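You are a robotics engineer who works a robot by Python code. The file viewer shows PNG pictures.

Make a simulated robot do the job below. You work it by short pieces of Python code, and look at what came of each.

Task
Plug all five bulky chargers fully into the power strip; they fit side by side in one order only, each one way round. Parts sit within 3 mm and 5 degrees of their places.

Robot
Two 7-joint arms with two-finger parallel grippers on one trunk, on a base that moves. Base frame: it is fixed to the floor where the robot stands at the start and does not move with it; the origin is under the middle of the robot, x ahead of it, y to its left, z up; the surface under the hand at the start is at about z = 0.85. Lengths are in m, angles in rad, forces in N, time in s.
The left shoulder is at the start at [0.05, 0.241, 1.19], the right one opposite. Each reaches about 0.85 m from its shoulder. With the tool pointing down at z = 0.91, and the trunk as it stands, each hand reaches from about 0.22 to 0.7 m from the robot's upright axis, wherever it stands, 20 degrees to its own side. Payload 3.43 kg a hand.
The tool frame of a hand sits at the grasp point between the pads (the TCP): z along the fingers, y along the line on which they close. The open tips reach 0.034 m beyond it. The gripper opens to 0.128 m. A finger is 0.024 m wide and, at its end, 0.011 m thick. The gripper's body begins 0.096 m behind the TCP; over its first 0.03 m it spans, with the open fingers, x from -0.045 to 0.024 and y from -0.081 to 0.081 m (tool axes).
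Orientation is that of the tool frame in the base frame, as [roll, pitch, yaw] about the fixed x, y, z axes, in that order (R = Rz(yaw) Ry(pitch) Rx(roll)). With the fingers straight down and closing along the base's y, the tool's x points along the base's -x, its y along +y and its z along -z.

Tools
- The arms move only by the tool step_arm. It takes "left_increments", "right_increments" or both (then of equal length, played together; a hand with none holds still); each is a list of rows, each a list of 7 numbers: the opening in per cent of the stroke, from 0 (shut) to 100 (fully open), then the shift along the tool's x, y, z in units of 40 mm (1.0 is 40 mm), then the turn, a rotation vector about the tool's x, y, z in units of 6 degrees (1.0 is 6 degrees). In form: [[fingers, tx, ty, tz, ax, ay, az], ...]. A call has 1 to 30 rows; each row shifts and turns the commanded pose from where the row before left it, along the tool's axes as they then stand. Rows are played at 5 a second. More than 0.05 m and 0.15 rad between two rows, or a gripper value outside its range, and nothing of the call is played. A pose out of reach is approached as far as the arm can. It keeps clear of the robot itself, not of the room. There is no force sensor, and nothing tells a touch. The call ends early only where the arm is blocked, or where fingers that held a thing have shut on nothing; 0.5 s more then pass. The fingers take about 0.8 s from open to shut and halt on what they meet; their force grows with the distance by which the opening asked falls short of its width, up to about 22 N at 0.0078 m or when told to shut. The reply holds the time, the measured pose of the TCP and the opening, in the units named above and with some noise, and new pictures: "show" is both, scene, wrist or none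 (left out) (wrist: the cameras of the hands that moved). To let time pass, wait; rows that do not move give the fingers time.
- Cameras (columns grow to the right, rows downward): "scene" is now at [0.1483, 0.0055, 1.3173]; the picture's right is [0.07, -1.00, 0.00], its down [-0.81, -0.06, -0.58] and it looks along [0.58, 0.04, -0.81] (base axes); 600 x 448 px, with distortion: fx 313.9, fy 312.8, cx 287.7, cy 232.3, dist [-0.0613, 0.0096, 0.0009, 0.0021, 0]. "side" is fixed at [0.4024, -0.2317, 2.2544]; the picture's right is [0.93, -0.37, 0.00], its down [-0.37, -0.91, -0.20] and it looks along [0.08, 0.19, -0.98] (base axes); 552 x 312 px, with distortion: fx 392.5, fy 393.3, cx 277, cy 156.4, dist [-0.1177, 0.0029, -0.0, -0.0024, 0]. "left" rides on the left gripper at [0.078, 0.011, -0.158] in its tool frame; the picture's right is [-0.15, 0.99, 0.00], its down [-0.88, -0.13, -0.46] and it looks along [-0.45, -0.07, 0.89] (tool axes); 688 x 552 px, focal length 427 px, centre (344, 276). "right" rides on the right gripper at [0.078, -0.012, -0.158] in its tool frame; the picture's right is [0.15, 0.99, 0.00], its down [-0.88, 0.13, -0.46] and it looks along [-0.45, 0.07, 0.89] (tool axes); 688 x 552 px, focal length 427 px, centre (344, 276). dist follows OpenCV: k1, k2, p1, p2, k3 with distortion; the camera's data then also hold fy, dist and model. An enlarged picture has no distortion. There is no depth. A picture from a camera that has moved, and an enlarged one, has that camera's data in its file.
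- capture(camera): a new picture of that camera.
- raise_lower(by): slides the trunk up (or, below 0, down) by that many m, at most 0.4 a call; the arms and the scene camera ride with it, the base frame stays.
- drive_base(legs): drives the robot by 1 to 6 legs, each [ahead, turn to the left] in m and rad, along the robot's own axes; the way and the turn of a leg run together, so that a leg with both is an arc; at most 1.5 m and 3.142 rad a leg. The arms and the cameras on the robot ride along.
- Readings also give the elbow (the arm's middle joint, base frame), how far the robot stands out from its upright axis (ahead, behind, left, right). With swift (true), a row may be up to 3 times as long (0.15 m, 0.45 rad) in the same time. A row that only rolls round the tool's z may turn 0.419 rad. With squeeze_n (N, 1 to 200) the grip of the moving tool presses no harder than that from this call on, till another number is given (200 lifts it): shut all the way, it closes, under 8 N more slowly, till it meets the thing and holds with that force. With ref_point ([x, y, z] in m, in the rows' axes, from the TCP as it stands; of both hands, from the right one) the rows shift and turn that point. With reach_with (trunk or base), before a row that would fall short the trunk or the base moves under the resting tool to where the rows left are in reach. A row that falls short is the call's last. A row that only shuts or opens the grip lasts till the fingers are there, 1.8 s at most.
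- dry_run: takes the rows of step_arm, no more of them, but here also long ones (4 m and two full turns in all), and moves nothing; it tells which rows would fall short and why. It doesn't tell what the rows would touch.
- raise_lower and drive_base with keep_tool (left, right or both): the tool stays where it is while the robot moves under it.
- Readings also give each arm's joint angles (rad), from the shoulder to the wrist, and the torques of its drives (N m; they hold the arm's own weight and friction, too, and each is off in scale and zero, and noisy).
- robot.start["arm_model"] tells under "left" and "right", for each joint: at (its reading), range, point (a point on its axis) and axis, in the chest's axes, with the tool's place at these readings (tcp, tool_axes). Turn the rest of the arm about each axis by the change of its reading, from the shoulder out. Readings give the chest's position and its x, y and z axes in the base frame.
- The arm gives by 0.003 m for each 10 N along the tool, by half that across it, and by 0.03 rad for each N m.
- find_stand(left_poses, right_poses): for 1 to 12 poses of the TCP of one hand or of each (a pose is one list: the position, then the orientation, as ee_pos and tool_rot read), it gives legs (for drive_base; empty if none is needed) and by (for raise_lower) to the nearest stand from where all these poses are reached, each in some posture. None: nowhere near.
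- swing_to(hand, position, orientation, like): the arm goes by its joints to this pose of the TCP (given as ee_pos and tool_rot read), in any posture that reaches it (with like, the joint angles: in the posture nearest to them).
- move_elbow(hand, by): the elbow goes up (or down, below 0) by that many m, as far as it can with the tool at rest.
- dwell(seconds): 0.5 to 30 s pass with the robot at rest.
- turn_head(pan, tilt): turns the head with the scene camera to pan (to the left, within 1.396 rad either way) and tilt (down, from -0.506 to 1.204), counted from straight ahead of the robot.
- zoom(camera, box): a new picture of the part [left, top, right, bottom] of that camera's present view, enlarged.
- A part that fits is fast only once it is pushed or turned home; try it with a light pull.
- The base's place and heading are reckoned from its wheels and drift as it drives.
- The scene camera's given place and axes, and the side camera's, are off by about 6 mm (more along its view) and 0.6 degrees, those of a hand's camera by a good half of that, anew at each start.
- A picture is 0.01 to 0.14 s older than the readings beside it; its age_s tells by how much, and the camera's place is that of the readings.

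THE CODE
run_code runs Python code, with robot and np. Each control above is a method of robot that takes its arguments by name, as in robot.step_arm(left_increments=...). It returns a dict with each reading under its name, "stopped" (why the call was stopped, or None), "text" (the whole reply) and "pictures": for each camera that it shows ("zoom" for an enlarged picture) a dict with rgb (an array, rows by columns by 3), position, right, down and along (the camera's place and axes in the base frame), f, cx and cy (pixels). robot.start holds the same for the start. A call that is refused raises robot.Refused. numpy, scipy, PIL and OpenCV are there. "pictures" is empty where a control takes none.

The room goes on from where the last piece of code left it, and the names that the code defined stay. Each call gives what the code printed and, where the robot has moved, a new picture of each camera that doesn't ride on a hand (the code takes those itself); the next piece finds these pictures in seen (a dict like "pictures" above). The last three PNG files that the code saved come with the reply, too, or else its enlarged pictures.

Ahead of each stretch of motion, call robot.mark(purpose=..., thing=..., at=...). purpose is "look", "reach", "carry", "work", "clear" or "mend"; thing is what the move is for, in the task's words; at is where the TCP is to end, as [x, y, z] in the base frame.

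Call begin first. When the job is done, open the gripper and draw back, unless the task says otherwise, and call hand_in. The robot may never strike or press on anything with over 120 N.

Request:
begin()

```text
The code runs in /workdir/runs/start0.
clock: 0.0
left_ee_pos: [0.4052, 0.1731, 1.1368]
left_tool_rot: [3.141, 0.0, -3.139]
left_gripper_width: 0.1281
left_joint angles: [1.838, 0.705, -1.307, 1.826, -1.246, 1.93, -1.932]
left_joint torques: [12.07, -0.61, 5.62, -1.26, 0.0, 0.07, 0.0]
left_elbow: [0.2895, 0.4261, 1.261]
right_ee_pos: [0.286, -0.1078, 1.19]
right_tool_rot: [-3.141, 0.0, 3.141]
right_gripper_width: 0.128
right_joint angles: [1.888, 0.496, -1.045, 2.021, -0.97, 2.011, -1.401]
right_joint torques: [9.59, 0.1, 4.13, -3.05, 0.06, -0.02, 0.0]
right_elbow: [0.3131, -0.372, 1.2865]
trunk travel left (down, up): [-0.361, 0.04]
robot x, y, heading: [0.0024, -0.001, -0.001]
stands out: [0.45, 0.28, 0.494, 0.442]
chest position: [0.0003, 0.0003, 1.1901]
chest axes: [[1.0, 0.0, 0.0], [0.0, 1.0, 0.0], [0.0, 0.0, 1.0]]
head pan, tilt: [0.07, 0.948]
at 0 s; pictures: scene, side
```

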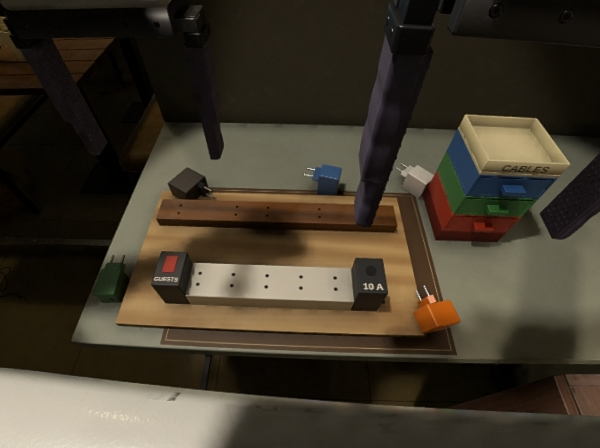

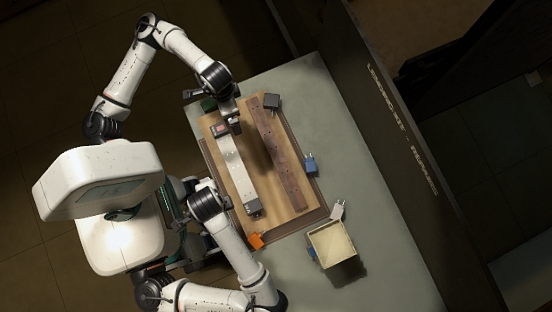

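```python
from PIL import Image
import json
print({k:(v if k not in('pictures','arm_model','text') else '...') for k,v in robot.start.items()})
def sv(p,name): Image.fromarray(p['rgb']).save(name)
r=robot.zoom(camera='scene',box=[140,220,290,330]); z1=r['pictures']['zoom']; sv(z1,'z1.png')
print({k:v for k,v in z1.items() if k!='rgb'}, z1['rgb'].shape)
r=robot.zoom(camera='scene',box=[260,220,410,330]); z2=r['pictures']['zoom']; sv(z2,'z2.png')
r=robot.zoom(camera='side',box=[180,70,380,270]); z3=r['pictures']['zoom']; sv(z3,'z3.png')
print({k:v for k,v in z3.items() if k!='rgb'}, z3['rgb'].shape)
print(r['text'])
```

```text
{'stopped': None, 'text': '...', 'clock': 0.0, 'left_ee_pos': [0.4052, 0.1731, 1.1368], 'left_tool_rot': [3.141, 0.0, -3.139], 'left_gripper_width': 0.1281, 'left_joint angles': [1.838, 0.705, -1.307, 1.826, -1.246, 1.93, -1.932], 'left_joint torques': [12.07, -0.61, 5.62, -1.26, 0.0, 0.07, 0.0], 'left_elbow': [0.2895, 0.4261, 1.261], 'right_ee_pos': [0.286, -0.1078, 1.19], 'right_tool_rot': [-3.141, 0.0, 3.141], 'right_gripper_width': 0.128, 'right_joint angles': [1.888, 0.496, -1.045, 2.021, -0.97, 2.011, -1.401], 'right_joint torques': [9.59, 0.1, 4.13, -3.05, 0.06, -0.02, 0.0], 'right_elbow': [0.3131, -0.372, 1.2865], 'trunk travel left (down, up)': [-0.361, 0.04], 'robot x, y, heading': [0.0024, -0.001, -0.001], 'stands out': [0.45, 0.28, 0.494, 0.442], 'chest position': [0.0003, 0.0003, 1.1901], 'chest axes': [[1.0, 0.0, 0.0], [0.0, 1.0, 0.0], [0.0, 0.0, 1.0]], 'head pan, tilt': [0.07, 0.948], 'pictures': '...', 'arm_model': '...'}
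{'position': array([0.1483, 0.0055, 1.3173]), 'right': array([ 0.07  , -0.9975,  0.    ]), 'down': array([-0.81  , -0.0569, -0.5836]), 'along': array([ 0.5822,  0.0409, -0.812 ]), 'f': 1228.2, 'cx': 591.0, 'cy': 52.3, 'age_s': 0.026} (447, 600, 3)
{'position': array([ 0.4024, -0.2317,  2.2544]), 'right': array([ 0.9275, -0.3739,  0.    ]), 'down': array([-0.366, -0.908, -0.204]), 'along': array([ 0.0763,  0.1892, -0.979 ]), 'f': 607.4, 'cx': 270.6, 'cy': 135.4, 'age_s': 0.054} (315, 552, 3)
1.55 times; it has an f, cx and cy of its own
at 0 s; pictures: z1.png, z2.png, z3.png
```

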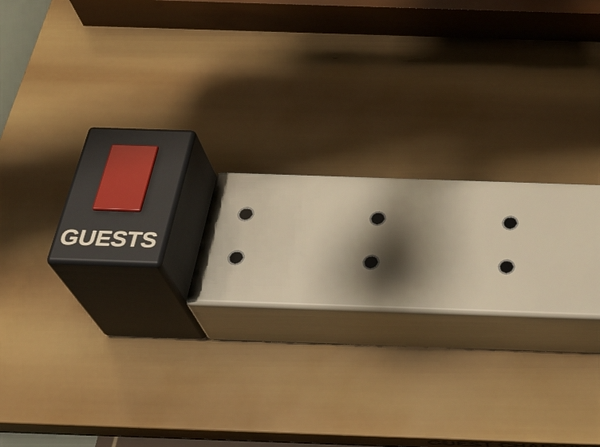

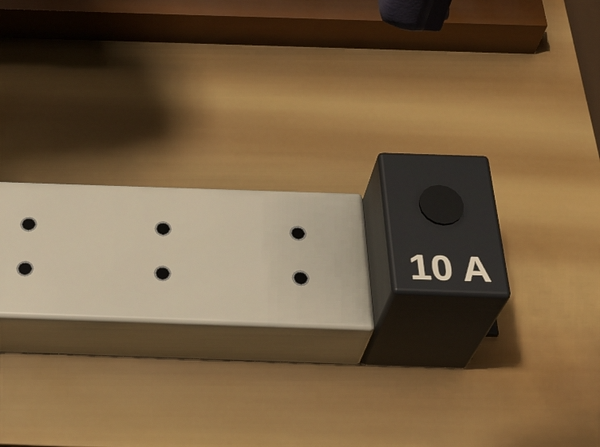

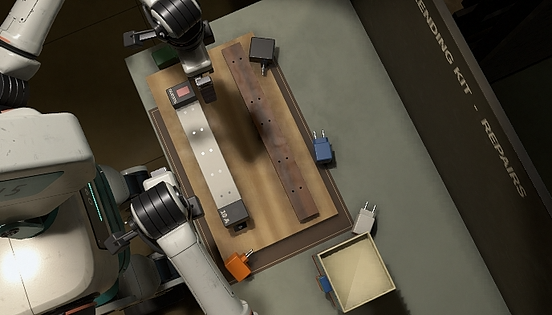

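```python
Z={}
boxes={'green':[85,245,145,310],'black':[160,160,220,205],'blue':[295,155,355,200],'white':[385,155,445,200],'orange':[402,280,472,338]}
for k,b in boxes.items():
    cx=(b[0]+b[2])/2; cy=(b[1]+b[3])/2
    r=robot.zoom(camera='scene',box=[cx-48,cy-36,cx+48,cy+36]); Z['scene_'+k]=r['pictures']['zoom']
    print(r['text'])
boxes={'green':[210,105],'black':[272,103],'blue':[310,163],'white':[338,209],'orange':[256,239]}
for k,(cx,cy) in boxes.items():
    r=robot.zoom(camera='side',box=[cx-40,cy-23,cx+40,cy+23]); Z['side_'+k]=r['pictures']['zoom']
    print(r['text'])
def mont(ims,n,name,scale=1):
    h=max(i.shape[0] for i in ims); w=max(i.shape[1] for i in ims)
    rows=(len(ims)+n-1)//n
    M=np.zeros((rows*h,n*w,3),np.uint8)
    for j,i in enumerate(ims):
        M[(j//n)*h:(j//n)*h+i.shape[0],(j%n)*w:(j%n)*w+i.shape[1]]=i
    im=Image.fromarray(M)
    if scale!=1: im=im.resize((int(im.width*scale),int(im.height*scale)),Image.LANCZOS)
    im.save(name)
mont([Z['scene_'+k]['rgb'] for k in boxes],3,'a.png')
mont([Z['side_'+k]['rgb'] for k in boxes],3,'b.png')
```

```text
5.82 times; it has an f, cx and cy of its own
6.04 times; it has an f, cx and cy of its own
6.12 times; it has an f, cx and cy of its own
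6.01 times; it has an f, cx and cy of its own
5.95 times; it has an f, cx and cy of its own
6.72 times; it has an f, cx and cy of its own
6.80 times; it has an f, cx and cy of its own
6.81 times; it has an f, cx and cy of its own
6.71 times; it has an f, cx and cy of its own
6.71 times; it has an f, cx and cy of its own
at 0 s; pictures: a.png, b.png
```

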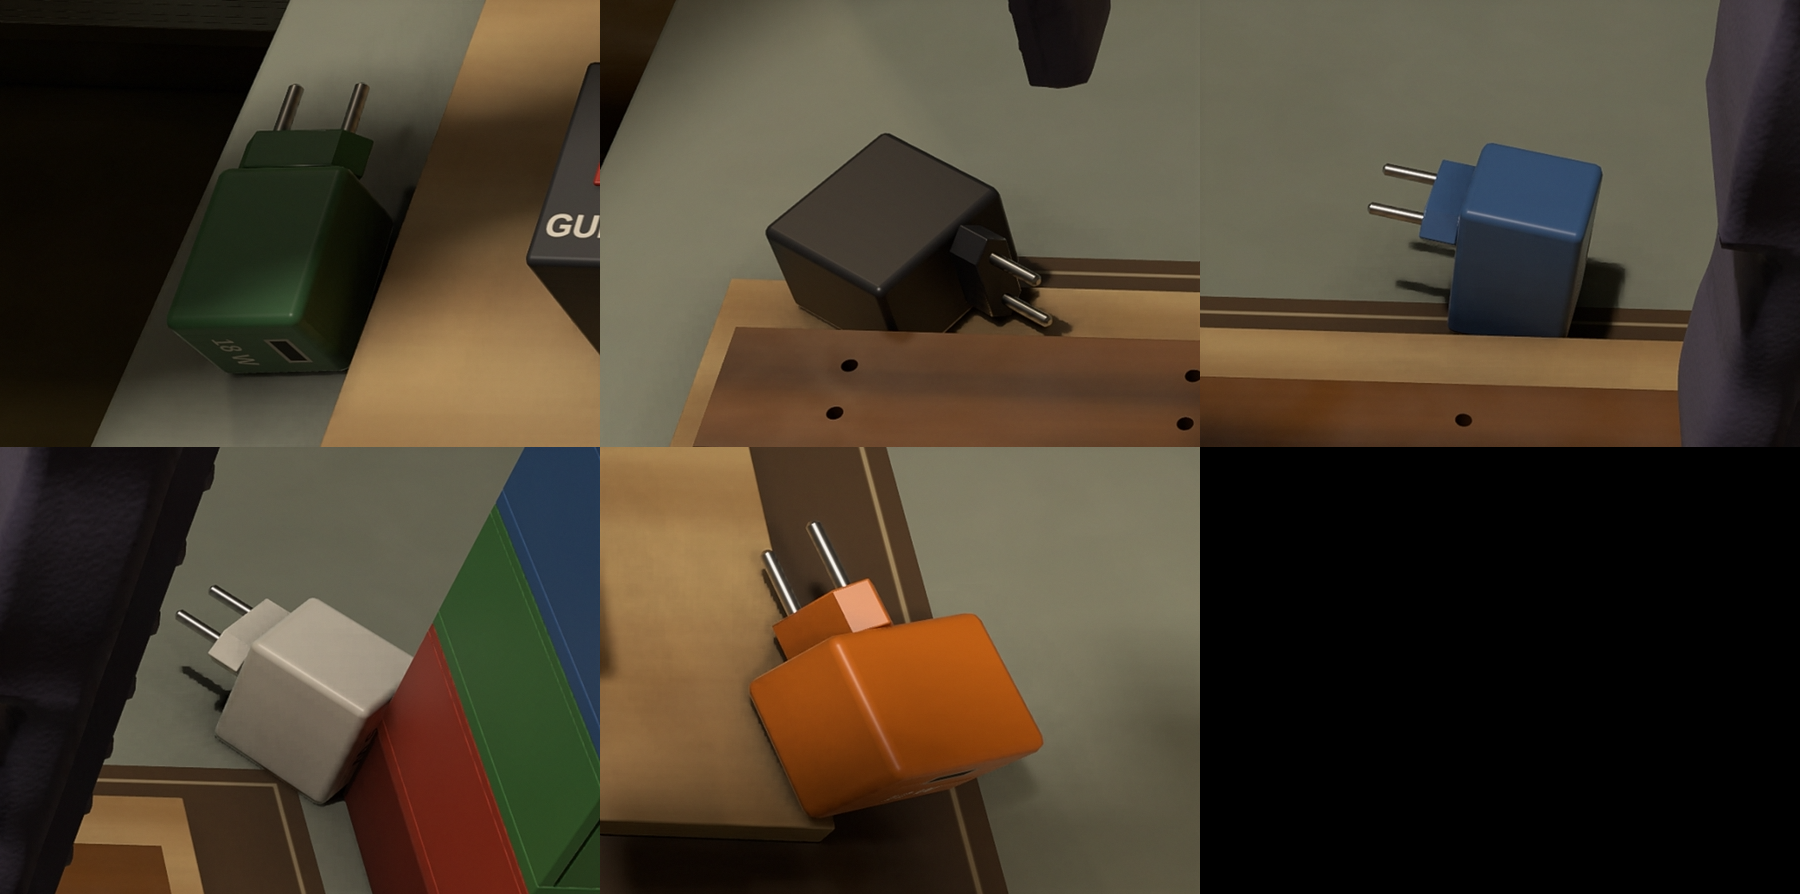

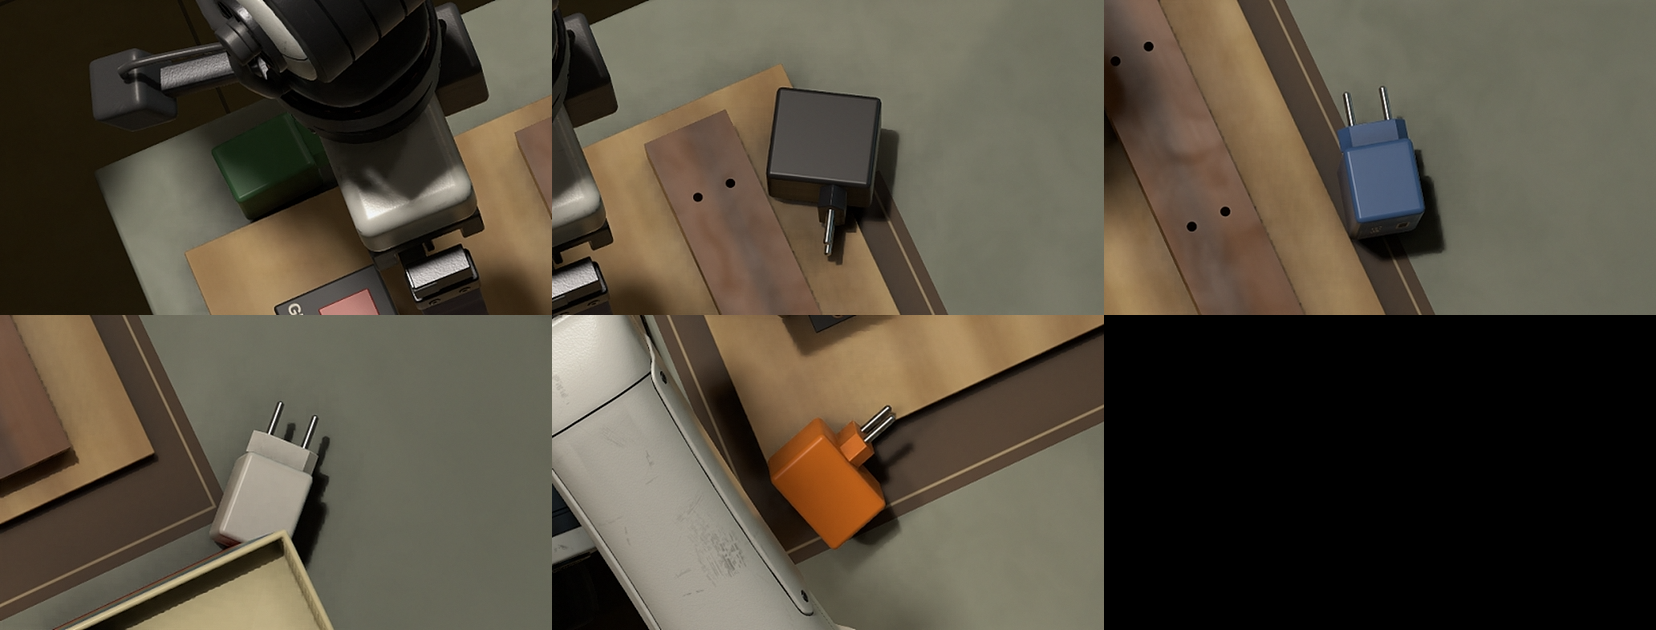

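```python
L0=robot.capture(camera='left')['pictures']['left']; R0=robot.capture(camera='right')['pictures']['right']
sv(L0,'l.png'); sv(R0,'r.png')
print({k:v for k,v in L0.items() if k!='rgb'});print({k:v for k,v in R0.items() if k!='rgb'})
print(json.dumps(robot.start['arm_model'],default=lambda x:np.array(x).tolist()))
print({k:v for k,v in robot.start['pictures']['scene'].items() if k!='rgb'})
```

```text
{'position': array([0.3282, 0.184 , 1.2962]), 'right': array([ 1.437e-01,  9.896e-01, -8.000e-04]), 'down': array([ 0.8817, -0.1277,  0.4542]), 'along': array([ 0.4494, -0.0659, -0.8909]), 'f': 426.7, 'cx': 344.0, 'cy': 276.0, 'age_s': 0.049}
{'position': array([ 0.2082, -0.1196,  1.3482]), 'right': array([-1.467e-01,  9.892e-01, -7.000e-04]), 'down': array([0.8802, 0.1308, 0.4562]), 'along': array([ 0.4513,  0.0663, -0.8899]), 'f': 426.7, 'cx': 344.0, 'cy': 276.0, 'age_s': 0.035}
{"left": {"at": [1.83696, 0.70424, -1.30655, 1.82509, -1.24529, 1.93016, -1.93173], "range": [[-1.15192, 2.96706], [-0.40143, 2.56563], [-2.56563, 2.56563], [0.03491, 2.51327], [-2.86234, 2.86234], [-2.00713, 2.00713], [-3.00197, 3.00197]], "point": [[0.05, 0.1768, 0.0], [0.05, 0.2412, 0.0], [0.1184, 0.3014, 0.0186], [0.2886, 0.4272, 0.0705], [0.3374, 0.352, 0.1103], [0.4052, 0.1736, 0.1823], [0.4052, 0.1735, 0.1273]], "axis": [[0.0, -1.0, 0.0], [-0.2631, 0.0, 0.9648], [-0.7352, -0.6475, -0.2005], [0.4171, -0.1991, -0.8868], [-0.3322, 0.8748, -0.3527], [0.9349, 0.3548, -0.0004], [0.0, 0.0011, 1.0]], "slides": [false, false, false, false, false, false, false], "tcp": [0.4052, 0.1733, -0.0537], "tool_axes": [[-1.0, -0.0017, 0.0], [-0.0017, 1.0, -0.0011], [0.0, -0.0011, -1.0]]}, "right": {"at": [1.8888, 0.49585, -1.0451, 2.02092, -0.97093, 2.00992, -1.4015], "range": [[-1.15192, 2.96706], [-0.40143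, 2.56563], [-2.56563, 2.56563], [0.03491, 2.51327], [-2.86234, 2.86234], [-2.00713, 2.00713], [-3.00197, 3.00197]], "point": [[0.05, -0.1767, 0.0], [0.05, -0.2411, 0.0], [0.1277, -0.2854, 0.0256], [0.3137, -0.3734, 0.0974], [0.3161, -0.2897, 0.1484], [0.2849, -0.1078, 0.2352], [0.2849, -0.1078, 0.1802]], "axis": [[0.0, -1.0, 0.0], [0.3127, 0.0, -0.9498], [0.8354, -0.4758, 0.2751], [-0.4973, -0.4413, 0.7469], [-0.1528, 0.892, 0.4253], [-0.9857, -0.1688, -0.0002], [0.0001, 0.0002, -1.0]], "slides": [false, false, false, false, false, false, false], "tcp": [0.2849, -0.1077, -0.0008], "tool_axes": [[-1.0, -0.0003, -0.0001], [-0.0003, 1.0, 0.0002], [0.0001, 0.0002, -1.0]]}}
{'position': array([0.1483, 0.0055, 1.3173]), 'right': array([ 0.07  , -0.9975,  0.    ]), 'down': array([-0.81  , -0.0569, -0.5836]), 'along': array([ 0.5822,  0.0409, -0.812 ]), 'f': 313.9, 'cx': 287.7, 'cy': 232.3, 'fy': 312.8, 'dist': array([-0.0613,  0.0096,  0.0009,  0.0021,  0.    ]), 'model': 'radial', 'age_s': 0.026}
at 0 s; pictures: l.png, r.png
```

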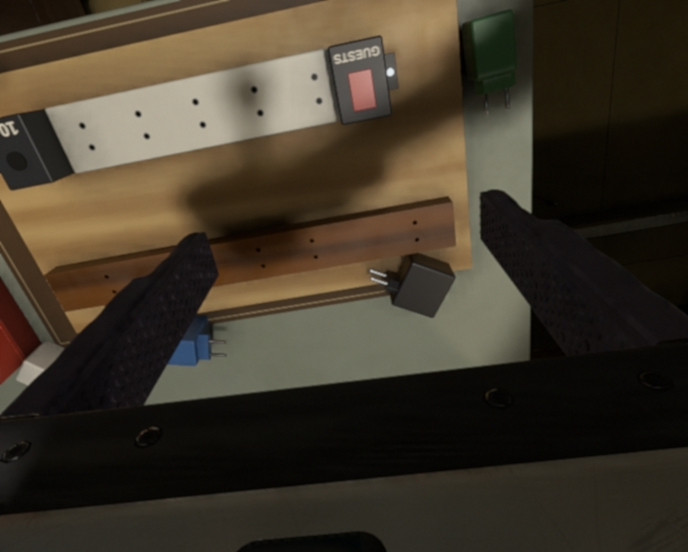

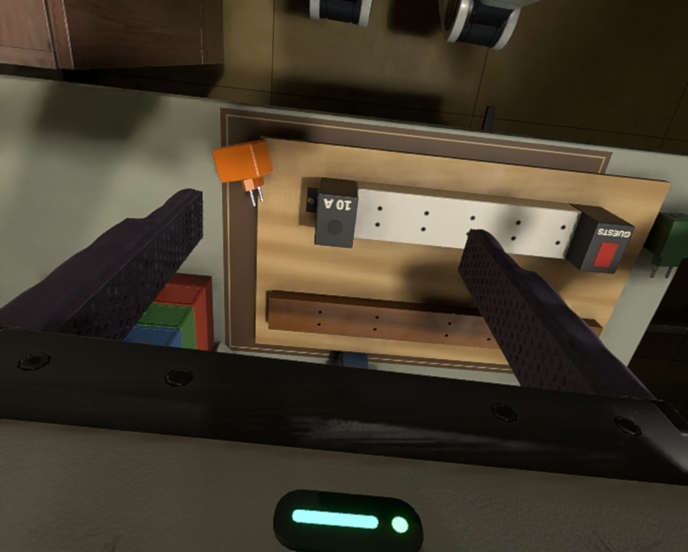

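```python
import cv2
from scipy.spatial.transform import Rotation as Rot
from scipy.optimize import least_squares
np.set_printoptions(precision=4,suppress=True,linewidth=160)
S0=robot.start['pictures']['scene']; D0=robot.start['pictures']['side']
def camR(p):
    M=np.array([p['right'],p['down'],p['along']]).T
    U,_,V=np.linalg.svd(M); return U@V
def proj0(p,P):
    P=np.atleast_2d(P); X=(P-p['position'])@camR(p)
    if 'dist' in p:
        K=np.array([[p['f'],0,p['cx']],[0,p.get('fy',p['f']),p['cy']],[0,0,1]])
        return cv2.projectPoints(X.astype(float),np.zeros(3),np.zeros(3),K,np.array(p['dist']))[0][:,0]
    return np.c_[X[:,0]/X[:,2]*p['f']+p['cx'],X[:,1]/X[:,2]*p['f']+p['cy']]
def ray0(p,uv):
    if 'dist' in p:
        K=np.array([[p['f'],0,p['cx']],[0,p.get('fy',p['f']),p['cy']],[0,0,1]])
        x=cv2.undistortPoints(np.array([[uv]],float),K,np.array(p['dist']))[0,0]
    else: x=np.array([(uv[0]-p['cx'])/p['f'],(uv[1]-p['cy'])/p['f']])
    d=camR(p)@np.r_[x,1]; return d/np.linalg.norm(d)
def onz0(p,uv,z):
    d=ray0(p,uv); return p['position']+d*(z-p['position'][2])/d[2]
def tri0(obs):
    A=np.zeros((3,3));b=np.zeros(3)
    for p,uv in obs:
        d=ray0(p,uv); M=np.eye(3)-np.outer(d,d); A+=M; b+=M@p['position']
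    return np.linalg.solve(A,b)
print(tri0([(z1,(246,214)),(L0,(319,101)),(R0,(558,242))]))
print(tri0([(z1,(236,258)),(L0,(314,77)),(R0,(563,227))]))
print(tri0([(z2,(298,233)),(L0,(92,147)),(R0,(377,224))]))
print(tri0([(z2,(300,278)),(L0,(82,125)),(R0,(380,208))]))
print('rack',tri0([(S0,(179,206)),(L0,(416,239))]),tri0([(S0,(319,217)),(L0,(107,277)),(R0,(376,317))]))
```

```text
[0.361  0.1548 0.8928]
[0.342  0.1537 0.8933]
[ 0.3685 -0.0545  0.8951]
[ 0.3491 -0.0547  0.8966]
rack [0.5075 0.2334 0.8787] [ 0.4581 -0.0388  0.9504]
at 0 s; pictures: none, as the robot has not moved
```

```python
def Rm(rpy): return Rot.from_euler('xyz',rpy).as_matrix()
PICS=[]
def zoom_box(cam,box):
    r=robot.zoom(camera=cam,box=[float(b) for b in box]); p=r['pictures']['zoom']; p['cam']=cam; p['read']={k:v for k,v in r.items() if k not in('pictures','text')}
    return p
def cap(cam):
    r=robot.capture(camera=cam); p=r['pictures'][cam]; p['cam']=cam; p['read']={k:v for k,v in r.items() if k not in('pictures','text')}
    return p
SZ={'scene':(600,448),'side':(552,312),'left':(688,552),'right':(688,552)}
def zoom_px(cam,uv,k):
    W,H=SZ[cam]; w=W/k;h=H/k
    l=min(max(uv[0]-w/2,0),W-w); t=min(max(uv[1]-h/2,0),H-h)
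    return zoom_box(cam,[l,t,l+w,t+h])
def zoom_at(cam,P,k,base=None):
    if base is None: base=cap(cam)
    return zoom_px(cam,proj0(base,P)[0],k)
p=cap('left'); print(p['read']); print(p['position'],p['along'])
p=cap('left'); print(p['position'],p['along'])
ims=[]
for cam in ['scene','side','left','right']:
    k={'scene':2.2,'side':3.2,'left':1.7,'right':1.9}[cam]
    p=zoom_at(cam,[0.42,0.06,0.89],k); Z['all_'+cam]=p; ims.append(p['rgb']); print(p['position'],p['along'],p['f'],p['cx'],p['cy'],p['rgb'].shape)
mont(ims,2,'a.png',1.4)
```

```text
{'stopped': None, 'taken': ''}
[0.3282 0.184  1.2962] [ 0.4494 -0.0659 -0.8909]
[0.3282 0.184  1.2962] [ 0.4494 -0.0659 -0.8909]
[0.1483 0.0055 1.3173] [ 0.5822  0.0409 -0.812 ] 669.6 349.7 187.9 (447, 600, 3)
[ 0.4024 -0.2317  2.2544] [ 0.0763  0.1892 -0.979 ] 1245.0 359.9 150.9 (315, 552, 3)
[0.3282 0.184  1.2962] [ 0.4494 -0.0659 -0.8909] 725.3 536.6 430.7 (552, 688, 3)
[ 0.2082 -0.1196  1.3482] [ 0.4513  0.0663 -0.8899] 810.8 112.9 274.6 (552, 688, 3)
at 0 s; pictures: a.png
```

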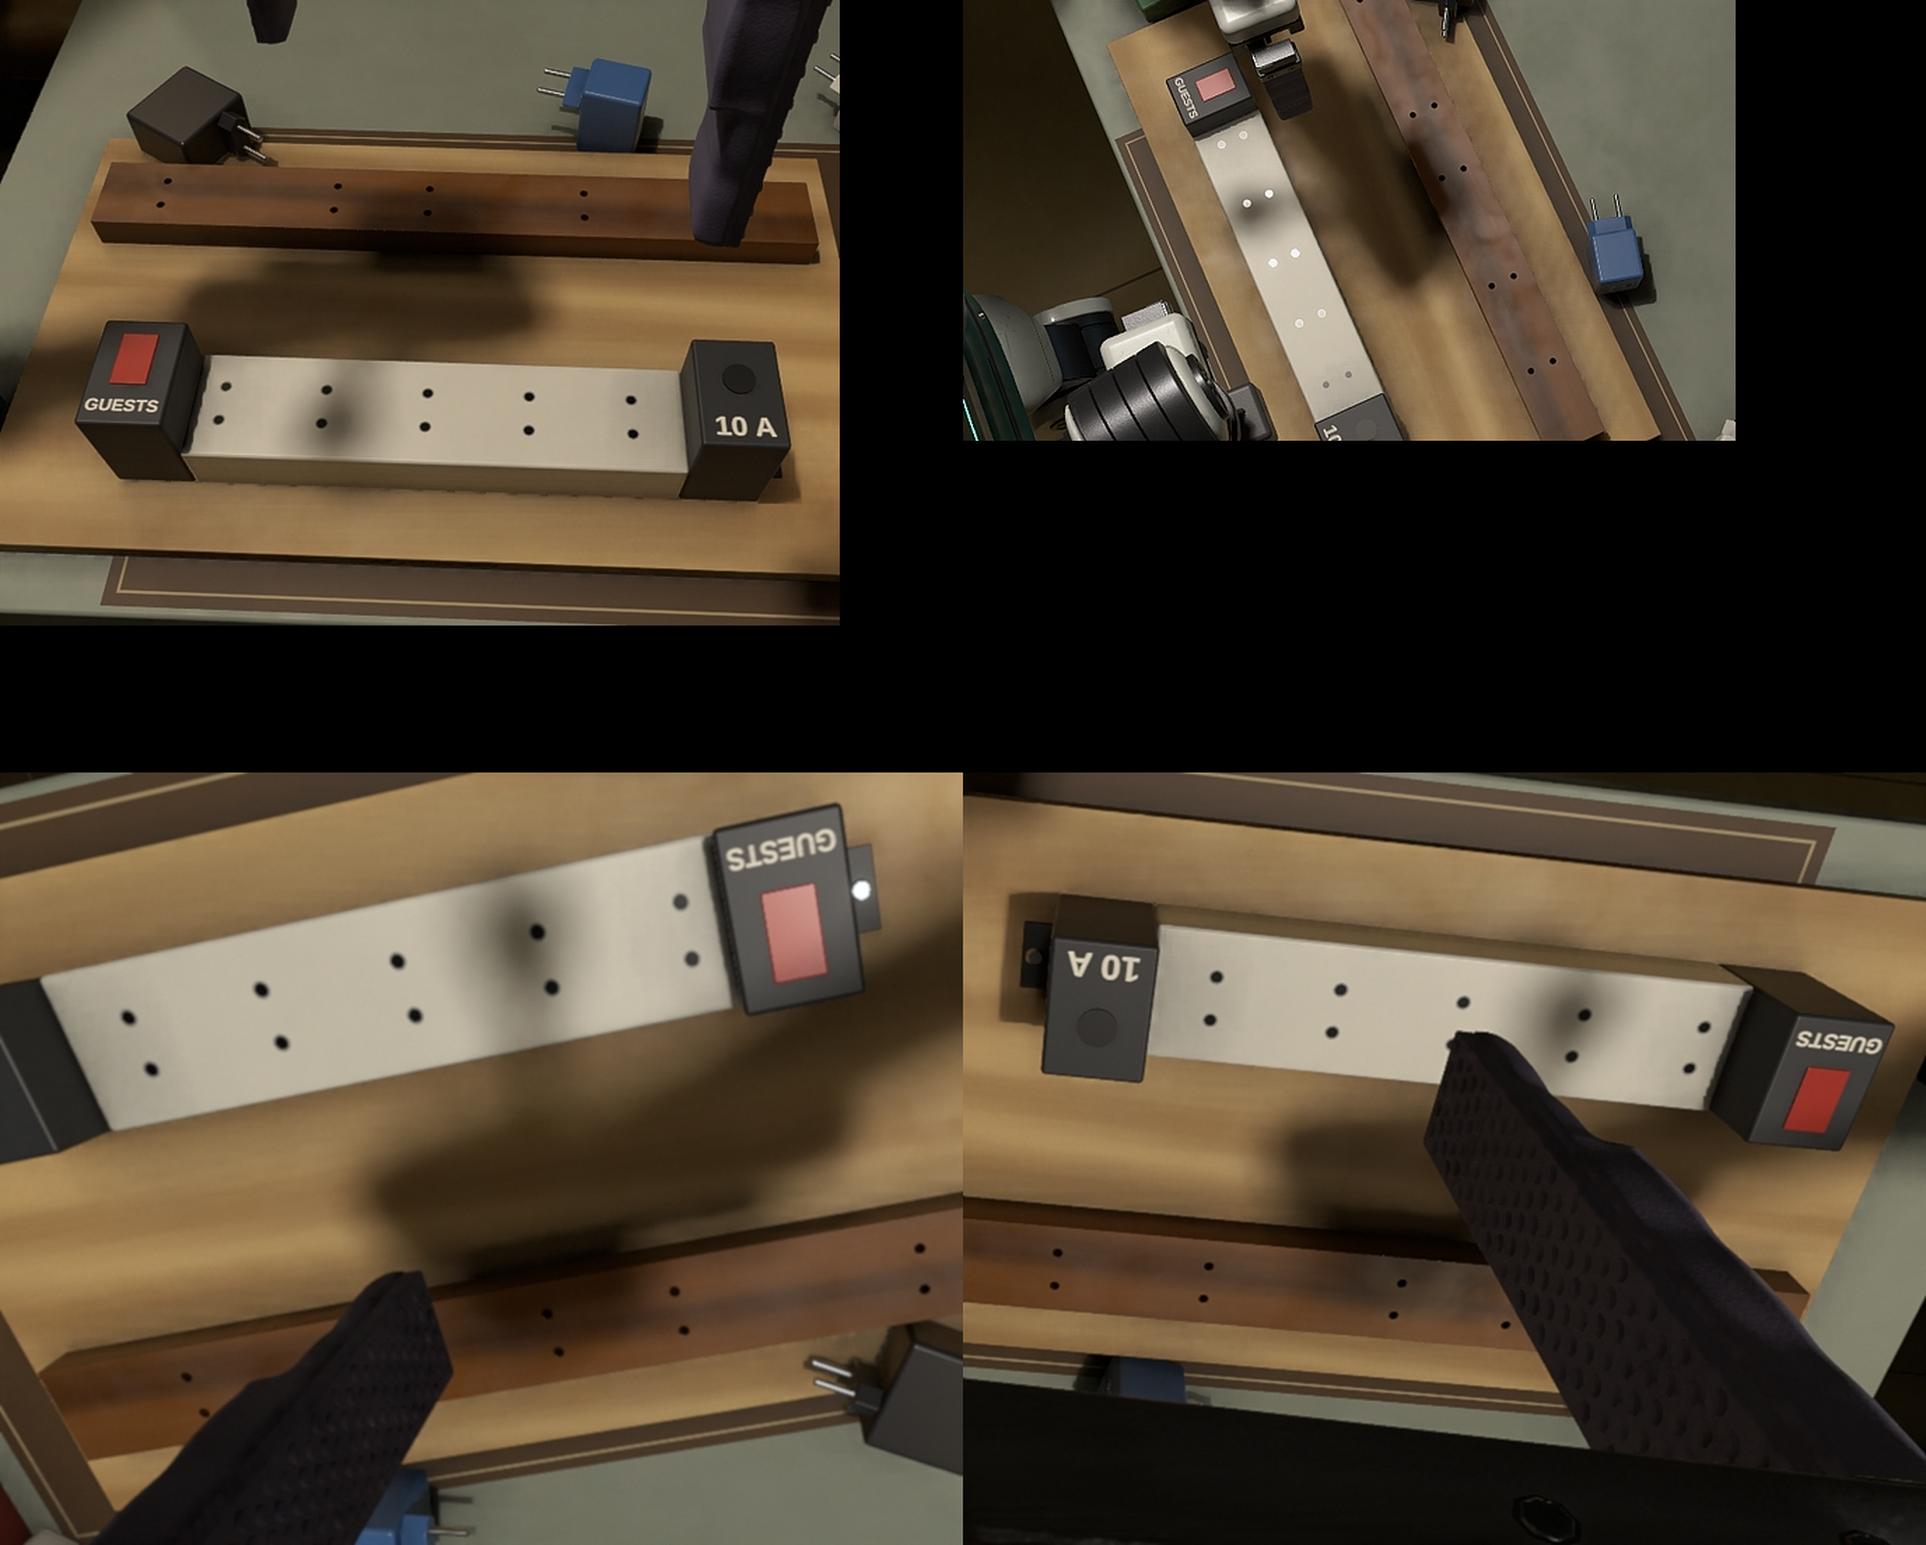

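```python
approx={'scene':((0,0),dict(s1f=(226,386),s1n=(219,420),s2f=(327,390),s2n=(322,423),s3f=(428,393),s3n=(425,427),s4f=(529,397),s4n=(529,430),s5f=(631,400),s5n=(633,434),r1f=(168,181),r1n=(160,204),r2f=(338,186),r2n=(334,210),r3f=(430,189),r3n=(428,213),r4f=(584,193),r4n=(584,217))),
'side':((688,0),dict(s1f=(1243,135),s1n=(1221,145),s2f=(1269,194),s2n=(1247,203),s3f=(1295,253),s3n=(1273,263),s4f=(1322,313),s4n=(1299,323),s5f=(1348,375),s5n=(1326,385),r2f=(1434,105),r2n=(1413,115),r3f=(1463,168),r3n=(1442,178),r4f=(1513,276),r4n=(1491,286),r5f=(1553,361),r5n=(1531,371),r1n=(1359,0),r1f=(1380,-10))),
'left':((0,552),dict(s1n=(680,902),s1f=(692,959),s2n=(537,932),s2f=(552,987),s3n=(397,961),s3f=(415,1015),s4n=(261,990),s4f=(282,1043),s5n=(128,1018),s5f=(151,1069),r1n=(920,1248),r1f=(925,1289),r2n=(674,1291),r2f=(684,1330),r3n=(547,1313),r3f=(559,1352),r5n=(186,1377))),
'right':((688,552),dict(s5n=(1216,977),s5f=(1210,1020),s4n=(1340,990),s4f=(1332,1032),s3n=(1463,1002),s2n=(1584,1015),s2f=(1571,1056),s1n=(1704,1027),s1f=(1689,1068),r5n=(1057,1252),r5f=(1054,1285),r4n=(1208,1266),r4f=(1203,1298),r3n=(1401,1283),r3f=(1393,1315),r2f=(1505,1325)))}
from scipy import ndimage as ndi
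def blob(p,uv,rad,sign=-1):
    g=ndi.gaussian_filter(p['rgb'].astype(float).mean(2),0.8)*sign
    c=np.array(uv,float)
    for it in range(4):
        R=int(rad*1.9)+2; x0=int(round(c[0]))-R;y0=int(round(c[1]))-R
        if x0<0 or y0<0 or x0+2*R+1>g.shape[1] or y0+2*R+1>g.shape[0]: return None
        w=g[y0:y0+2*R+1,x0:x0+2*R+1]; yy,xx=np.mgrid[y0:y0+2*R+1,x0:x0+2*R+1]
        d=np.hypot(xx-c[0],yy-c[1]); bg=np.median(w[(d>rad*1.4)&(d<rad*1.9)]); pk=np.percentile(w[d<rad*1.2],92)
        m=np.clip((w-bg)/(pk-bg+1e-9),0,1); m=np.clip((m-0.5)/0.3,0,1)*(d<rad*1.6)
        if m.sum()<1: return None
        c=np.array([(m*xx).sum(),(m*yy).sum()])/m.sum()
    return c
def crop(p,c,R=30,k=2,mark=True):
    im=cv2.getRectSubPix(p['rgb'],(2*R+1,2*R+1),(float(c[0]),float(c[1]))); im=cv2.resize(im,None,fx=k,fy=k,interpolation=cv2.INTER_CUBIC)
    if mark: cv2.drawMarker(im,(R*k+k//2,R*k+k//2),(255,0,0),cv2.MARKER_CROSS,8,1)
    return im
OBS=[] # (pic, name, uv, sigma px)
crops=[]
for cam,(off,d) in approx.items():
    base=cap(cam)
    for n,uv in d.items():
        if cam=='side' and n[0]=='s' and n[1] in '14': continue
        uv=(np.array(uv)+.5)/1.4-.5-off
        P=onz0(Z['all_'+cam],uv,0.89)
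        p=zoom_at(cam,P,6,base); p['view']=cam+'0'
        rad=0.0026*p['f']/np.linalg.norm(P-p['position'])
        c=blob(p,proj0(p,P)[0],rad,1 if (cam=='side' and n[0]=='s' and n[1]!='5') else -1)
        if c is None: print('miss',cam,n); continue
        OBS.append(({k:v for k,v in p.items() if k!='rgb'},n,c,0.5)); crops.append(crop(p,c))
mont(crops,14,'a.png')
```

```text
at 0 s; pictures: a.png
```

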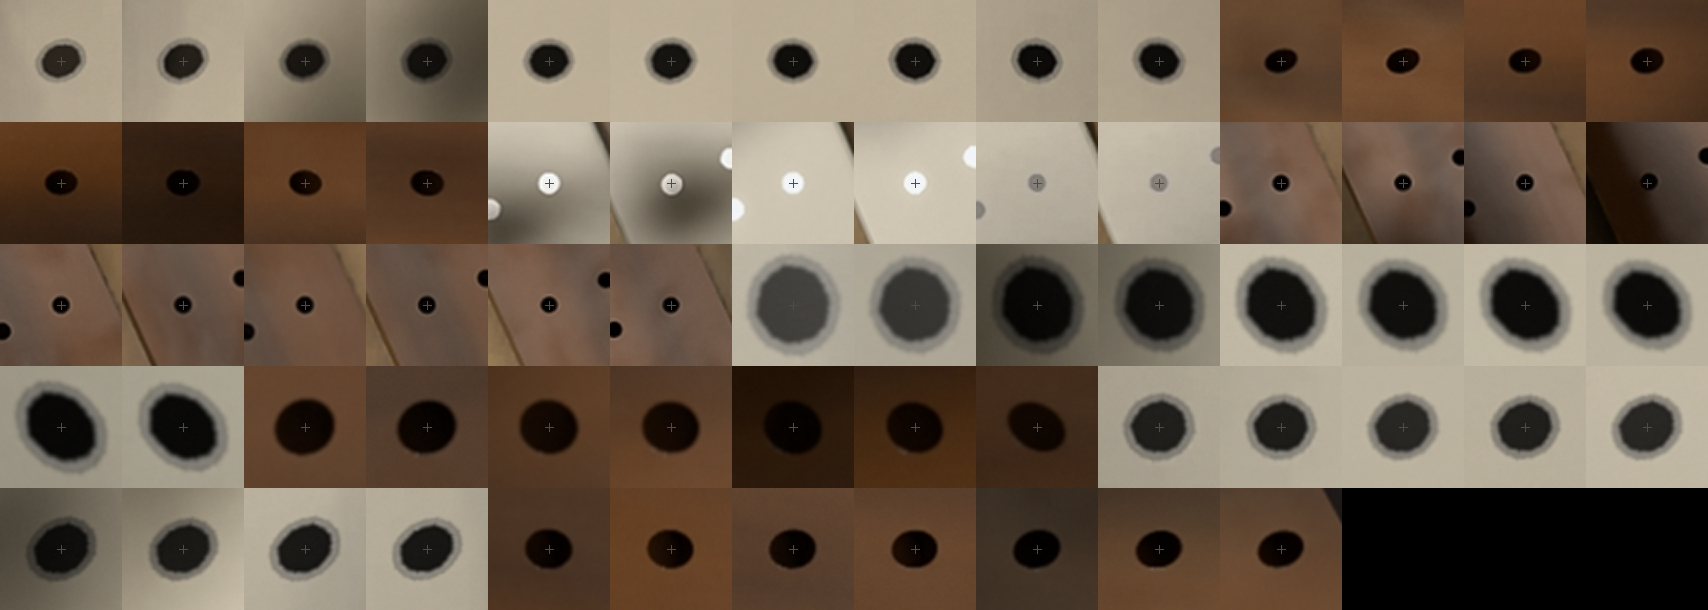

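```python
# pixel convention
for cam in ['left','right']:
    base=cap(cam); e=[]
    for p,n,c,s in OBS:
        if p['cam']==cam and n[0]=='s':
            P=onz0(p,c,0.894); u=proj0(base,P)[0]; cc=blob(base,u,3.2); e.append(cc-u)
    print(cam,np.mean(e,0),np.std(e,0))
CAMS=['scene','side','left','right']
CAL={c:np.zeros(6) for c in CAMS}
def holes(g):
    x,y,z,yaw,pitch,rdx,rz=g[:7]; R=Rm([0,0,yaw]); H={}
    for i in range(5):
        for s,sg in(('f',1),('n',-1)):
            H[f's{i+1}{s}']=np.array([x,y,z])+R@np.array([sg*g[12]/2,(2-i)*pitch,0])
            H[f'r{i+1}{s}']=np.array([x,y,z])+R@np.array([rdx+sg*g[12]/2,g[7+i],rz])
    return H
def campose(p,cal=None):
    c=(CAL if cal is None else cal)[p['cam']]; R=camR(p)
    return p['position']+R@c[:3], R@Rot.from_rotvec(c[3:]).as_matrix()
def projT(p,t,R,P):
    X=(np.atleast_2d(P)-t)@R
    if 'dist' in p:
        K=np.array([[p['f'],0,p['cx']],[0,p.get('fy',p['f']),p['cy']],[0,0,1]])
        return cv2.projectPoints(X.astype(float),np.zeros(3),np.zeros(3),K,np.array(p['dist']))[0][:,0]-PO
    return np.c_[X[:,0]/X[:,2]*p['f']+p['cx'],X[:,1]/X[:,2]*p['f']+p['cy']]-PO
PO=0.5
G=np.array([0.355,0.05,0.894,0.035,0.052,0.15,-0.005,0.19,0.08,0.02,-0.08,-0.16,0.019])
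def res(x):
    g=x[:13]; cal={c:x[13+6*i:19+6*i] for i,c in enumerate(CAMS)}; H=holes(g); r=[]
    for p,n,c,s in OBS:
        r+=list((projT(p,*campose(p,cal),H[n])[0]-c)/s)
    for c in CAMS:
        k=1 if c in('scene','side') else 0.6
        r+=list(cal[c]/(k*np.array([.0035,.0035,.006,.006,.006,.006])))
    r.append((g[12]-0.019)/0.0005)
    return np.array(r)
s=least_squares(res,np.r_[G,np.zeros(24)],x_scale=0.001)
G=s.x[:13]; CAL={c:s.x[13+6*i:19+6*i] for i,c in enumerate(CAMS)}
print(G*1000); print(CAL); print(np.sqrt(np.mean(s.fun[:2*len(OBS)]**2)), np.abs(s.fun).max())
print(np.sqrt(np.diag(np.linalg.inv(s.jac.T@s.jac)))[:13]*1000)
```

```text
left [-0.4561 -0.4132] [0.0776 0.0306]
right [-0.4137 -0.4146] [0.088  0.0462]
[ 355.7905   50.7366  892.3317   40.3508   52.893   151.2325  -14.5207  176.4169   68.5629   10.6188  -86.1216 -160.6911   19.1413]
{'scene': array([ 0.0009,  0.002 , -0.0157,  0.0011,  0.0009, -0.0074]), 'side': array([-0.0014,  0.0013,  0.0028, -0.0003, -0.0019,  0.0017]), 'left': array([ 0.0007, -0.0002,  0.0061, -0.0026, -0.0033,  0.0011]), 'right': array([-0.0002,  0.0018, -0.0013,  0.0019,  0.0061,  0.0018])}
0.3244476400409275 2.6205309481984322
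[1.8873 1.3982 3.3585 2.1289 0.2723 0.7907 0.3425 0.9182 0.3611 0.0944 0.4558 0.8413 0.1024]
at 0 s; pictures: none, as the robot has not moved
```

```python
def proj(p,P): return projT(p,*campose(p),P)
def ray(p,uv):
    t,R=campose(p); d=camR(p).T@ray0(p,np.array(uv)+PO); return t,R@d
def onz(p,uv,z):
    t,d=ray(p,uv); return t+d*(z-t[2])/d[2]
def tri(obs,ret=False):
    A=np.zeros((3,3));b=np.zeros(3)
    for p,uv in obs:
        t,d=ray(p,uv); M=np.eye(3)-np.outer(d,d); A+=M; b+=M@t
    P=np.linalg.solve(A,b)
    return (P,[np.round(proj(p,P)[0]-uv,1) for p,uv in obs]) if ret else P
for k in Z:
    if 'cam' not in Z[k]: Z[k]['cam']=k.split('_')[0]
Z['left_green']=zoom_px('left',(492,62),4.4)
Z['left_black']=zoom_px('left',(413,285),6)
Z['left_blue']=zoom_px('left',(197,342),6)
Z['left_white']=zoom_px('left',(45,360),6)
Z['right_green']=zoom_px('right',(665,245),6)
Z['right_orange']=zoom_px('right',(245,172),6)
mont([Z[k]['rgb'] for k in ['left_green','left_black','left_blue','left_white','right_green','right_orange']],3,'a.png')
```

```text
at 0 s; pictures: none, as the robot has not moved
```

View /workdir/runs/start0/a.png

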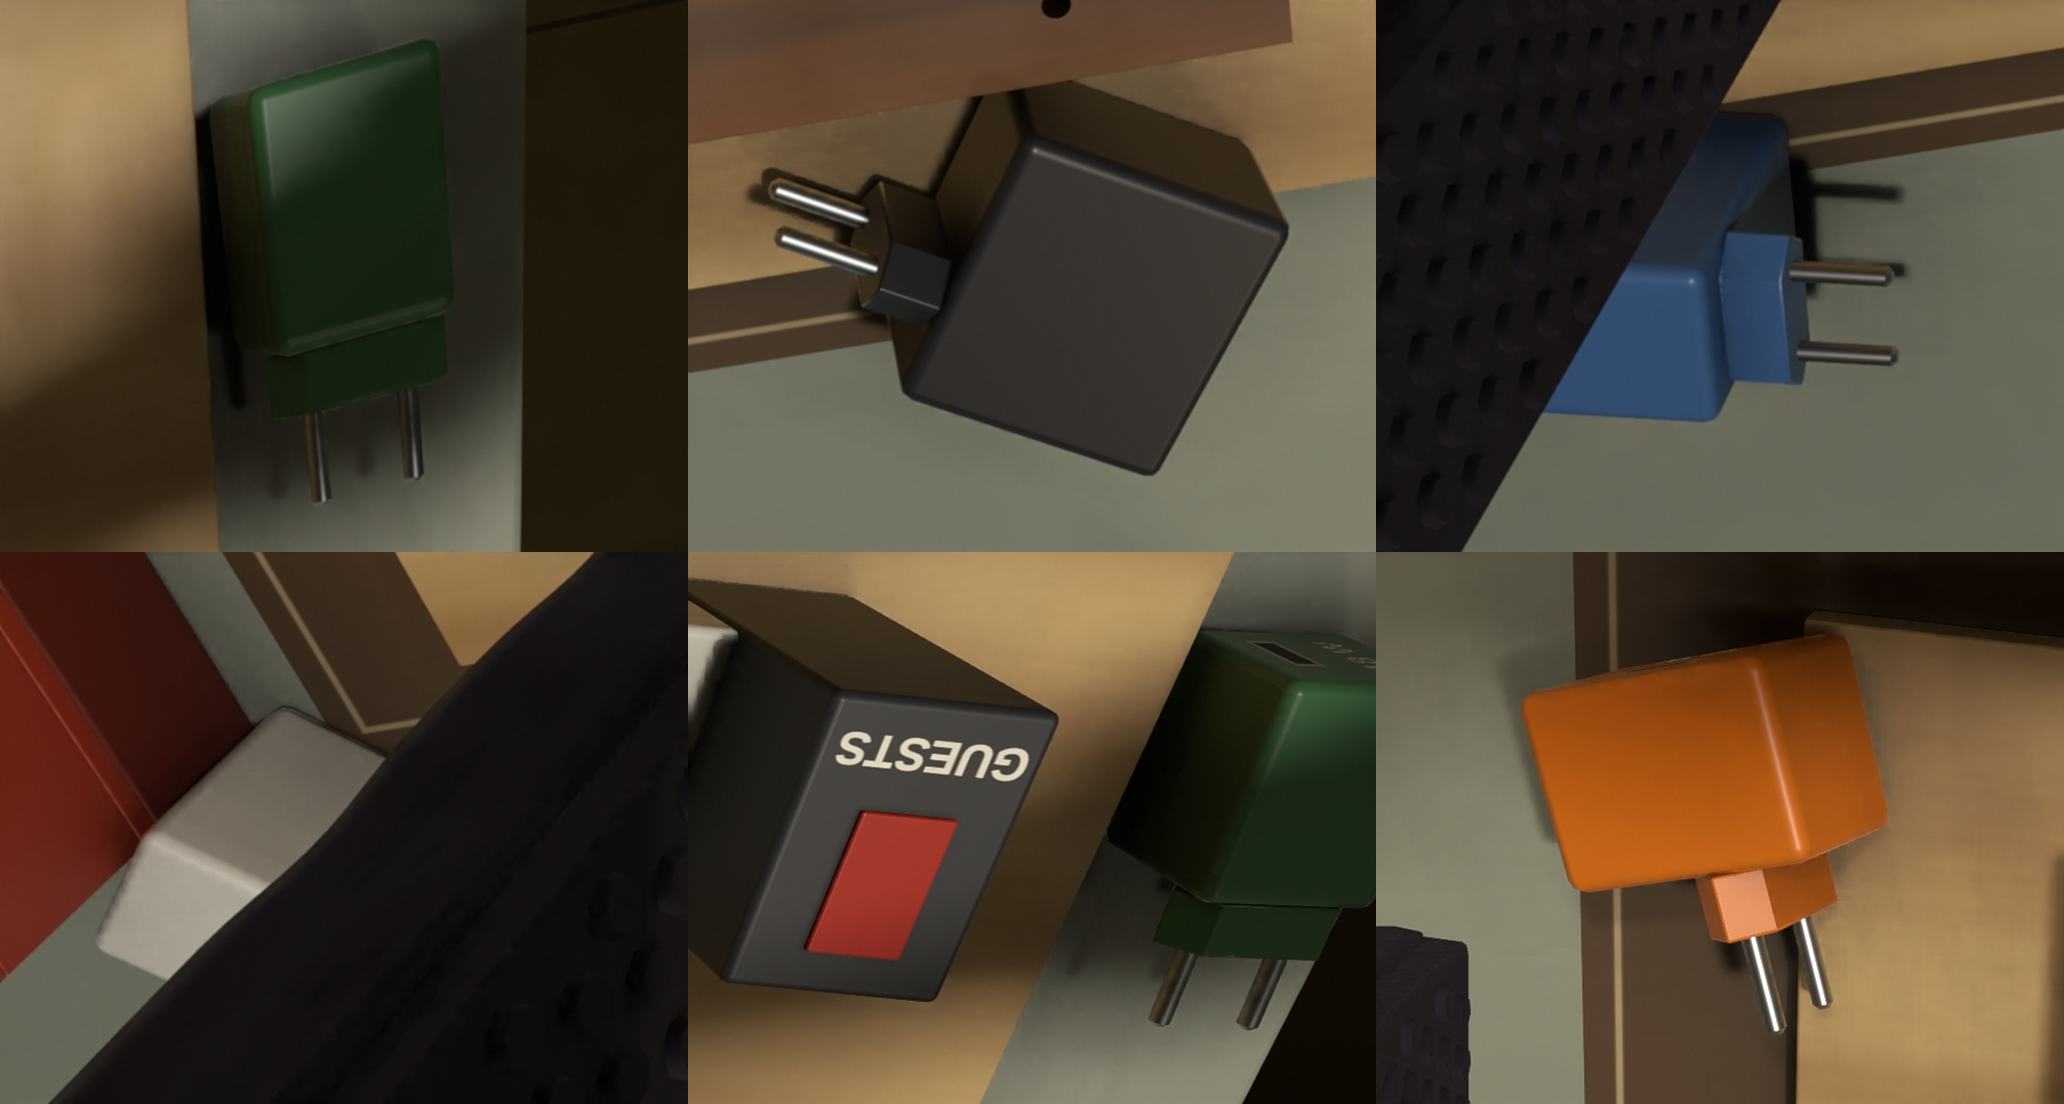

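```python
# charger frame: origin neck face centre, z along the pins, y pin line, x width.  dims: x0,x1,a,h,neck,pinlen
def kp(d,n):
    x0,x1,a,h,nk,pl=d[:6]
    if n[0]=='t': return np.array([0,0.0095*n[1],pl])
    if n[0]=='b': return np.array([0,0.0095*n[1],0])
    e=0.0008
    return np.array([x1-e if n[1]>0 else x0+e,n[2]*(a/2-e),-nk-e if n[3]=='f' else -nk-h+e])
KP={
# green: z=+X, x=down, y=z cross x = +Y
'green':{'scene':{('t',1):(296,86),('t',-1):(362,84),('c',-1,1,'r'):(168,325),('c',-1,-1,'r'):(296,325),('c',-1,-1,'f'):(343,168),('c',-1,1,'f'):(220,170),('c',1,-1,'r'):(345,372),('c',1,1,'r'):(230,374),('c',1,-1,'f'):(392,218)},
 'left':{('t',1):(414,477),('t',-1):(321,501),('c',-1,1,'r'):(437,38),('c',-1,-1,'r'):(254,88),('c',-1,-1,'f'):(278,356),('c',-1,1,'f'):(454,308),('c',1,-1,'r'):(211,104)},
 'right':{('t',1):(559,474),('t',-1):(471,471),('c',1,-1,'f'):(419,286)}},
# blue: z=+Y, x=down, y = Y x -Z = -X (near)
'blue':{'scene':{('t',-1):(184,169),('t',1):(169,208),('c',-1,-1,'f'):(286,142),('c',-1,-1,'r'):(403,164),('c',-1,1,'r'):(380,238),('c',-1,1,'f'):(262,213),('c',1,1,'f'):(249,333)},
 'left':{('t',1):(517,276),('t',-1):(521,355),('b',1):(415,269),('b',-1):(423,351),('c',-1,1,'f'):(323,270),('c',-1,-1,'f'):(336,423),('c',1,1,'f'):(410,115)},
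 'side':{('t',1):(242,93),('t',-1):(279,87),('c',-1,1,'f'):(238,147),('c',-1,-1,'f'):(307,137),('c',-1,-1,'r'):(320,213),('c',-1,1,'r'):(250,223)}},
'white':{'scene':{('t',-1):(210,142),('t',1):(177,166),('c',-1,-1,'f'):(314,150),('c',-1,1,'f'):(252,197),('c',-1,1,'r'):(364,268),('c',1,1,'f'):(215,290),('c',1,1,'r'):(322,358)},
 'left':{('c',1,1,'r'):(285,154),('c',-1,1,'r'):(145,283),('c',-1,-1,'r'):(96,395)},
 'side':{('t',1):(281,87),('t',-1):(316,101),('c',-1,1,'f'):(243,137),('c',-1,-1,'f'):(313,162),('c',-1,1,'r'):(212,213)}},
# black: z=-Y, x=near(-X), y = -Y x -X = -Z (lower)
'black':{'scene':{('t',-1):(439,281),('t',1):(450,322),('b',-1):(393,258),('b',1):(404,298),('c',-1,-1,'r'):(286,132),('c',1,-1,'r'):(165,231),('c',1,-1,'f'):(279,294),('c',-1,-1,'f'):(398,189),('c',1,1,'r'):(200,306)},
 'left':{('t',-1):(90,237),('t',1):(83,187),('b',-1):(189,268),('b',1):(179,217),('c',1,-1,'f'):(344,140),('c',1,-1,'r'):(602,228),('c',-1,-1,'r'):(466,478),('c',-1,-1,'f'):(215,395),('c',1,1,'r'):(556,141)},
 'side':{('c',1,-1,'r'):(226,87),('c',-1,-1,'r'):(330,96),('c',-1,-1,'f'):(320,187),('c',1,-1,'f'):(215,178),('c',-1,1,'f'):(318,207)}},
# orange: z=+X, x=right(-Y), y = X x -Y = -Z (lower)
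'orange':{'scene':{('t',-1):(213,76),('t',1):(166,105),('c',-1,-1,'f'):(234,189),('c',1,-1,'f'):(376,166),('c',1,-1,'r'):(445,298),('c',-1,-1,'r'):(297,334),('c',-1,1,'f'):(149,238),('c',-1,1,'r'):(214,373)},
 'right':{('t',-1):(402,478),('t',1):(448,455),('c',1,-1,'r'):(145,147),('c',-1,-1,'r'):(380,107),('c',-1,-1,'f'):(428,310),('c',1,-1,'f'):(200,341),('c',-1,1,'r'):(467,80),('c',-1,1,'f'):(513,272)}}}
def T_(R,t):
    T=np.eye(4);T[:3,:3]=R;T[:3,3]=t;return T
def ap(T,P): return np.asarray(P)@T[:3,:3].T+T[:3,3]
def frame(x,z):
    z=np.array(z,float);z/=np.linalg.norm(z);x=np.array(x,float);x-=z*(x@z);x/=np.linalg.norm(x);return np.c_[x,np.cross(z,x),z]
def dT(v): return T_(Rot.from_rotvec(v[3:6]).as_matrix(),v[:3])
init={'green':([0,0,-1],[1,0,0],[.4,.3,.89]),'blue':([0,0,-1],[0,1,0],[.58,0,.89]),'white':([0,0,-1],[.7,.7,0],[.6,-.2,.89]),'black':([-1,0,0],[-.4,-1,0],[.55,.2,.88]),'orange':([0,-1,0],[1,0,0],[.35,-.17,.88])}
CH={}
for k,o in KP.items():
    T0=T_(frame(*init[k][:2]),init[k][2])
    def rs(x):
        T=T0@dT(x); return np.concatenate([(proj(Z[c+'_'+k],ap(T,kp(x[6:],n)))[0]-uv) for c,d in o.items() for n,uv in d.items()])
    s=least_squares(rs,np.r_[np.zeros(6),-.02,.03,.036,.045,.012,.019],x_scale=0.001)
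    CH[k]={'T':T0@dT(s.x),'d':s.x[6:]}
    print(k,'dims',s.x[6:]*1000,'W',round((s.x[7]-s.x[6])*1000,1),'rms',np.sqrt(np.mean(s.fun**2)).round(2)); print(CH[k]['T'][:3])
```

```text
green dims [ -8.8136  25.3309  35.4265  48.5651 127.0081 -96.3439] W 34.1 rms 1.63
[[ 0.0169 -0.0999  0.9948  0.4916]
 [ 0.0019  0.995   0.0999  0.3266]
 [-0.9999  0.0002  0.017   0.8711]]
blue dims [-14.8685  43.7308  36.6295  40.327   12.0342  19.2402] W 58.6 rms 1.07
[[ 0.0256 -0.9744  0.2232  0.6069]
 [-0.0145  0.2229  0.9747 -0.0166]
 [-0.9996 -0.0282 -0.0084  0.8856]]
white dims [ -13.7015   31.5778   36.6339   44.7256 -154.8332  186.6134] W 45.3 rms 1.9
[[ 0.0056 -0.7192  0.6948  0.5277]
 [-0.0114  0.6947  0.7192 -0.3296]
 [-0.9999 -0.0119 -0.0043  0.8765]]
black dims [-20.13    36.799   37.0145  52.0094  11.7404  19.3717] W 56.9 rms 1.09
[[-0.8766 -0.0061 -0.4812  0.5541]
 [ 0.4812 -0.0133 -0.8765  0.1974]
 [-0.0011 -0.9999  0.0146  0.8726]]
orange dims [  -19.6129    30.783     34.6941    36.7162  1232.1993 -1201.6137] W 50.4 rms 1.61
[[ 0.329  -0.013   0.9442  1.5046]
 [-0.8994  0.3004  0.3175  0.1898]
 [-0.2878 -0.9537  0.0872  0.9816]]
at 0 s; pictures: none, as the robot has not moved
```

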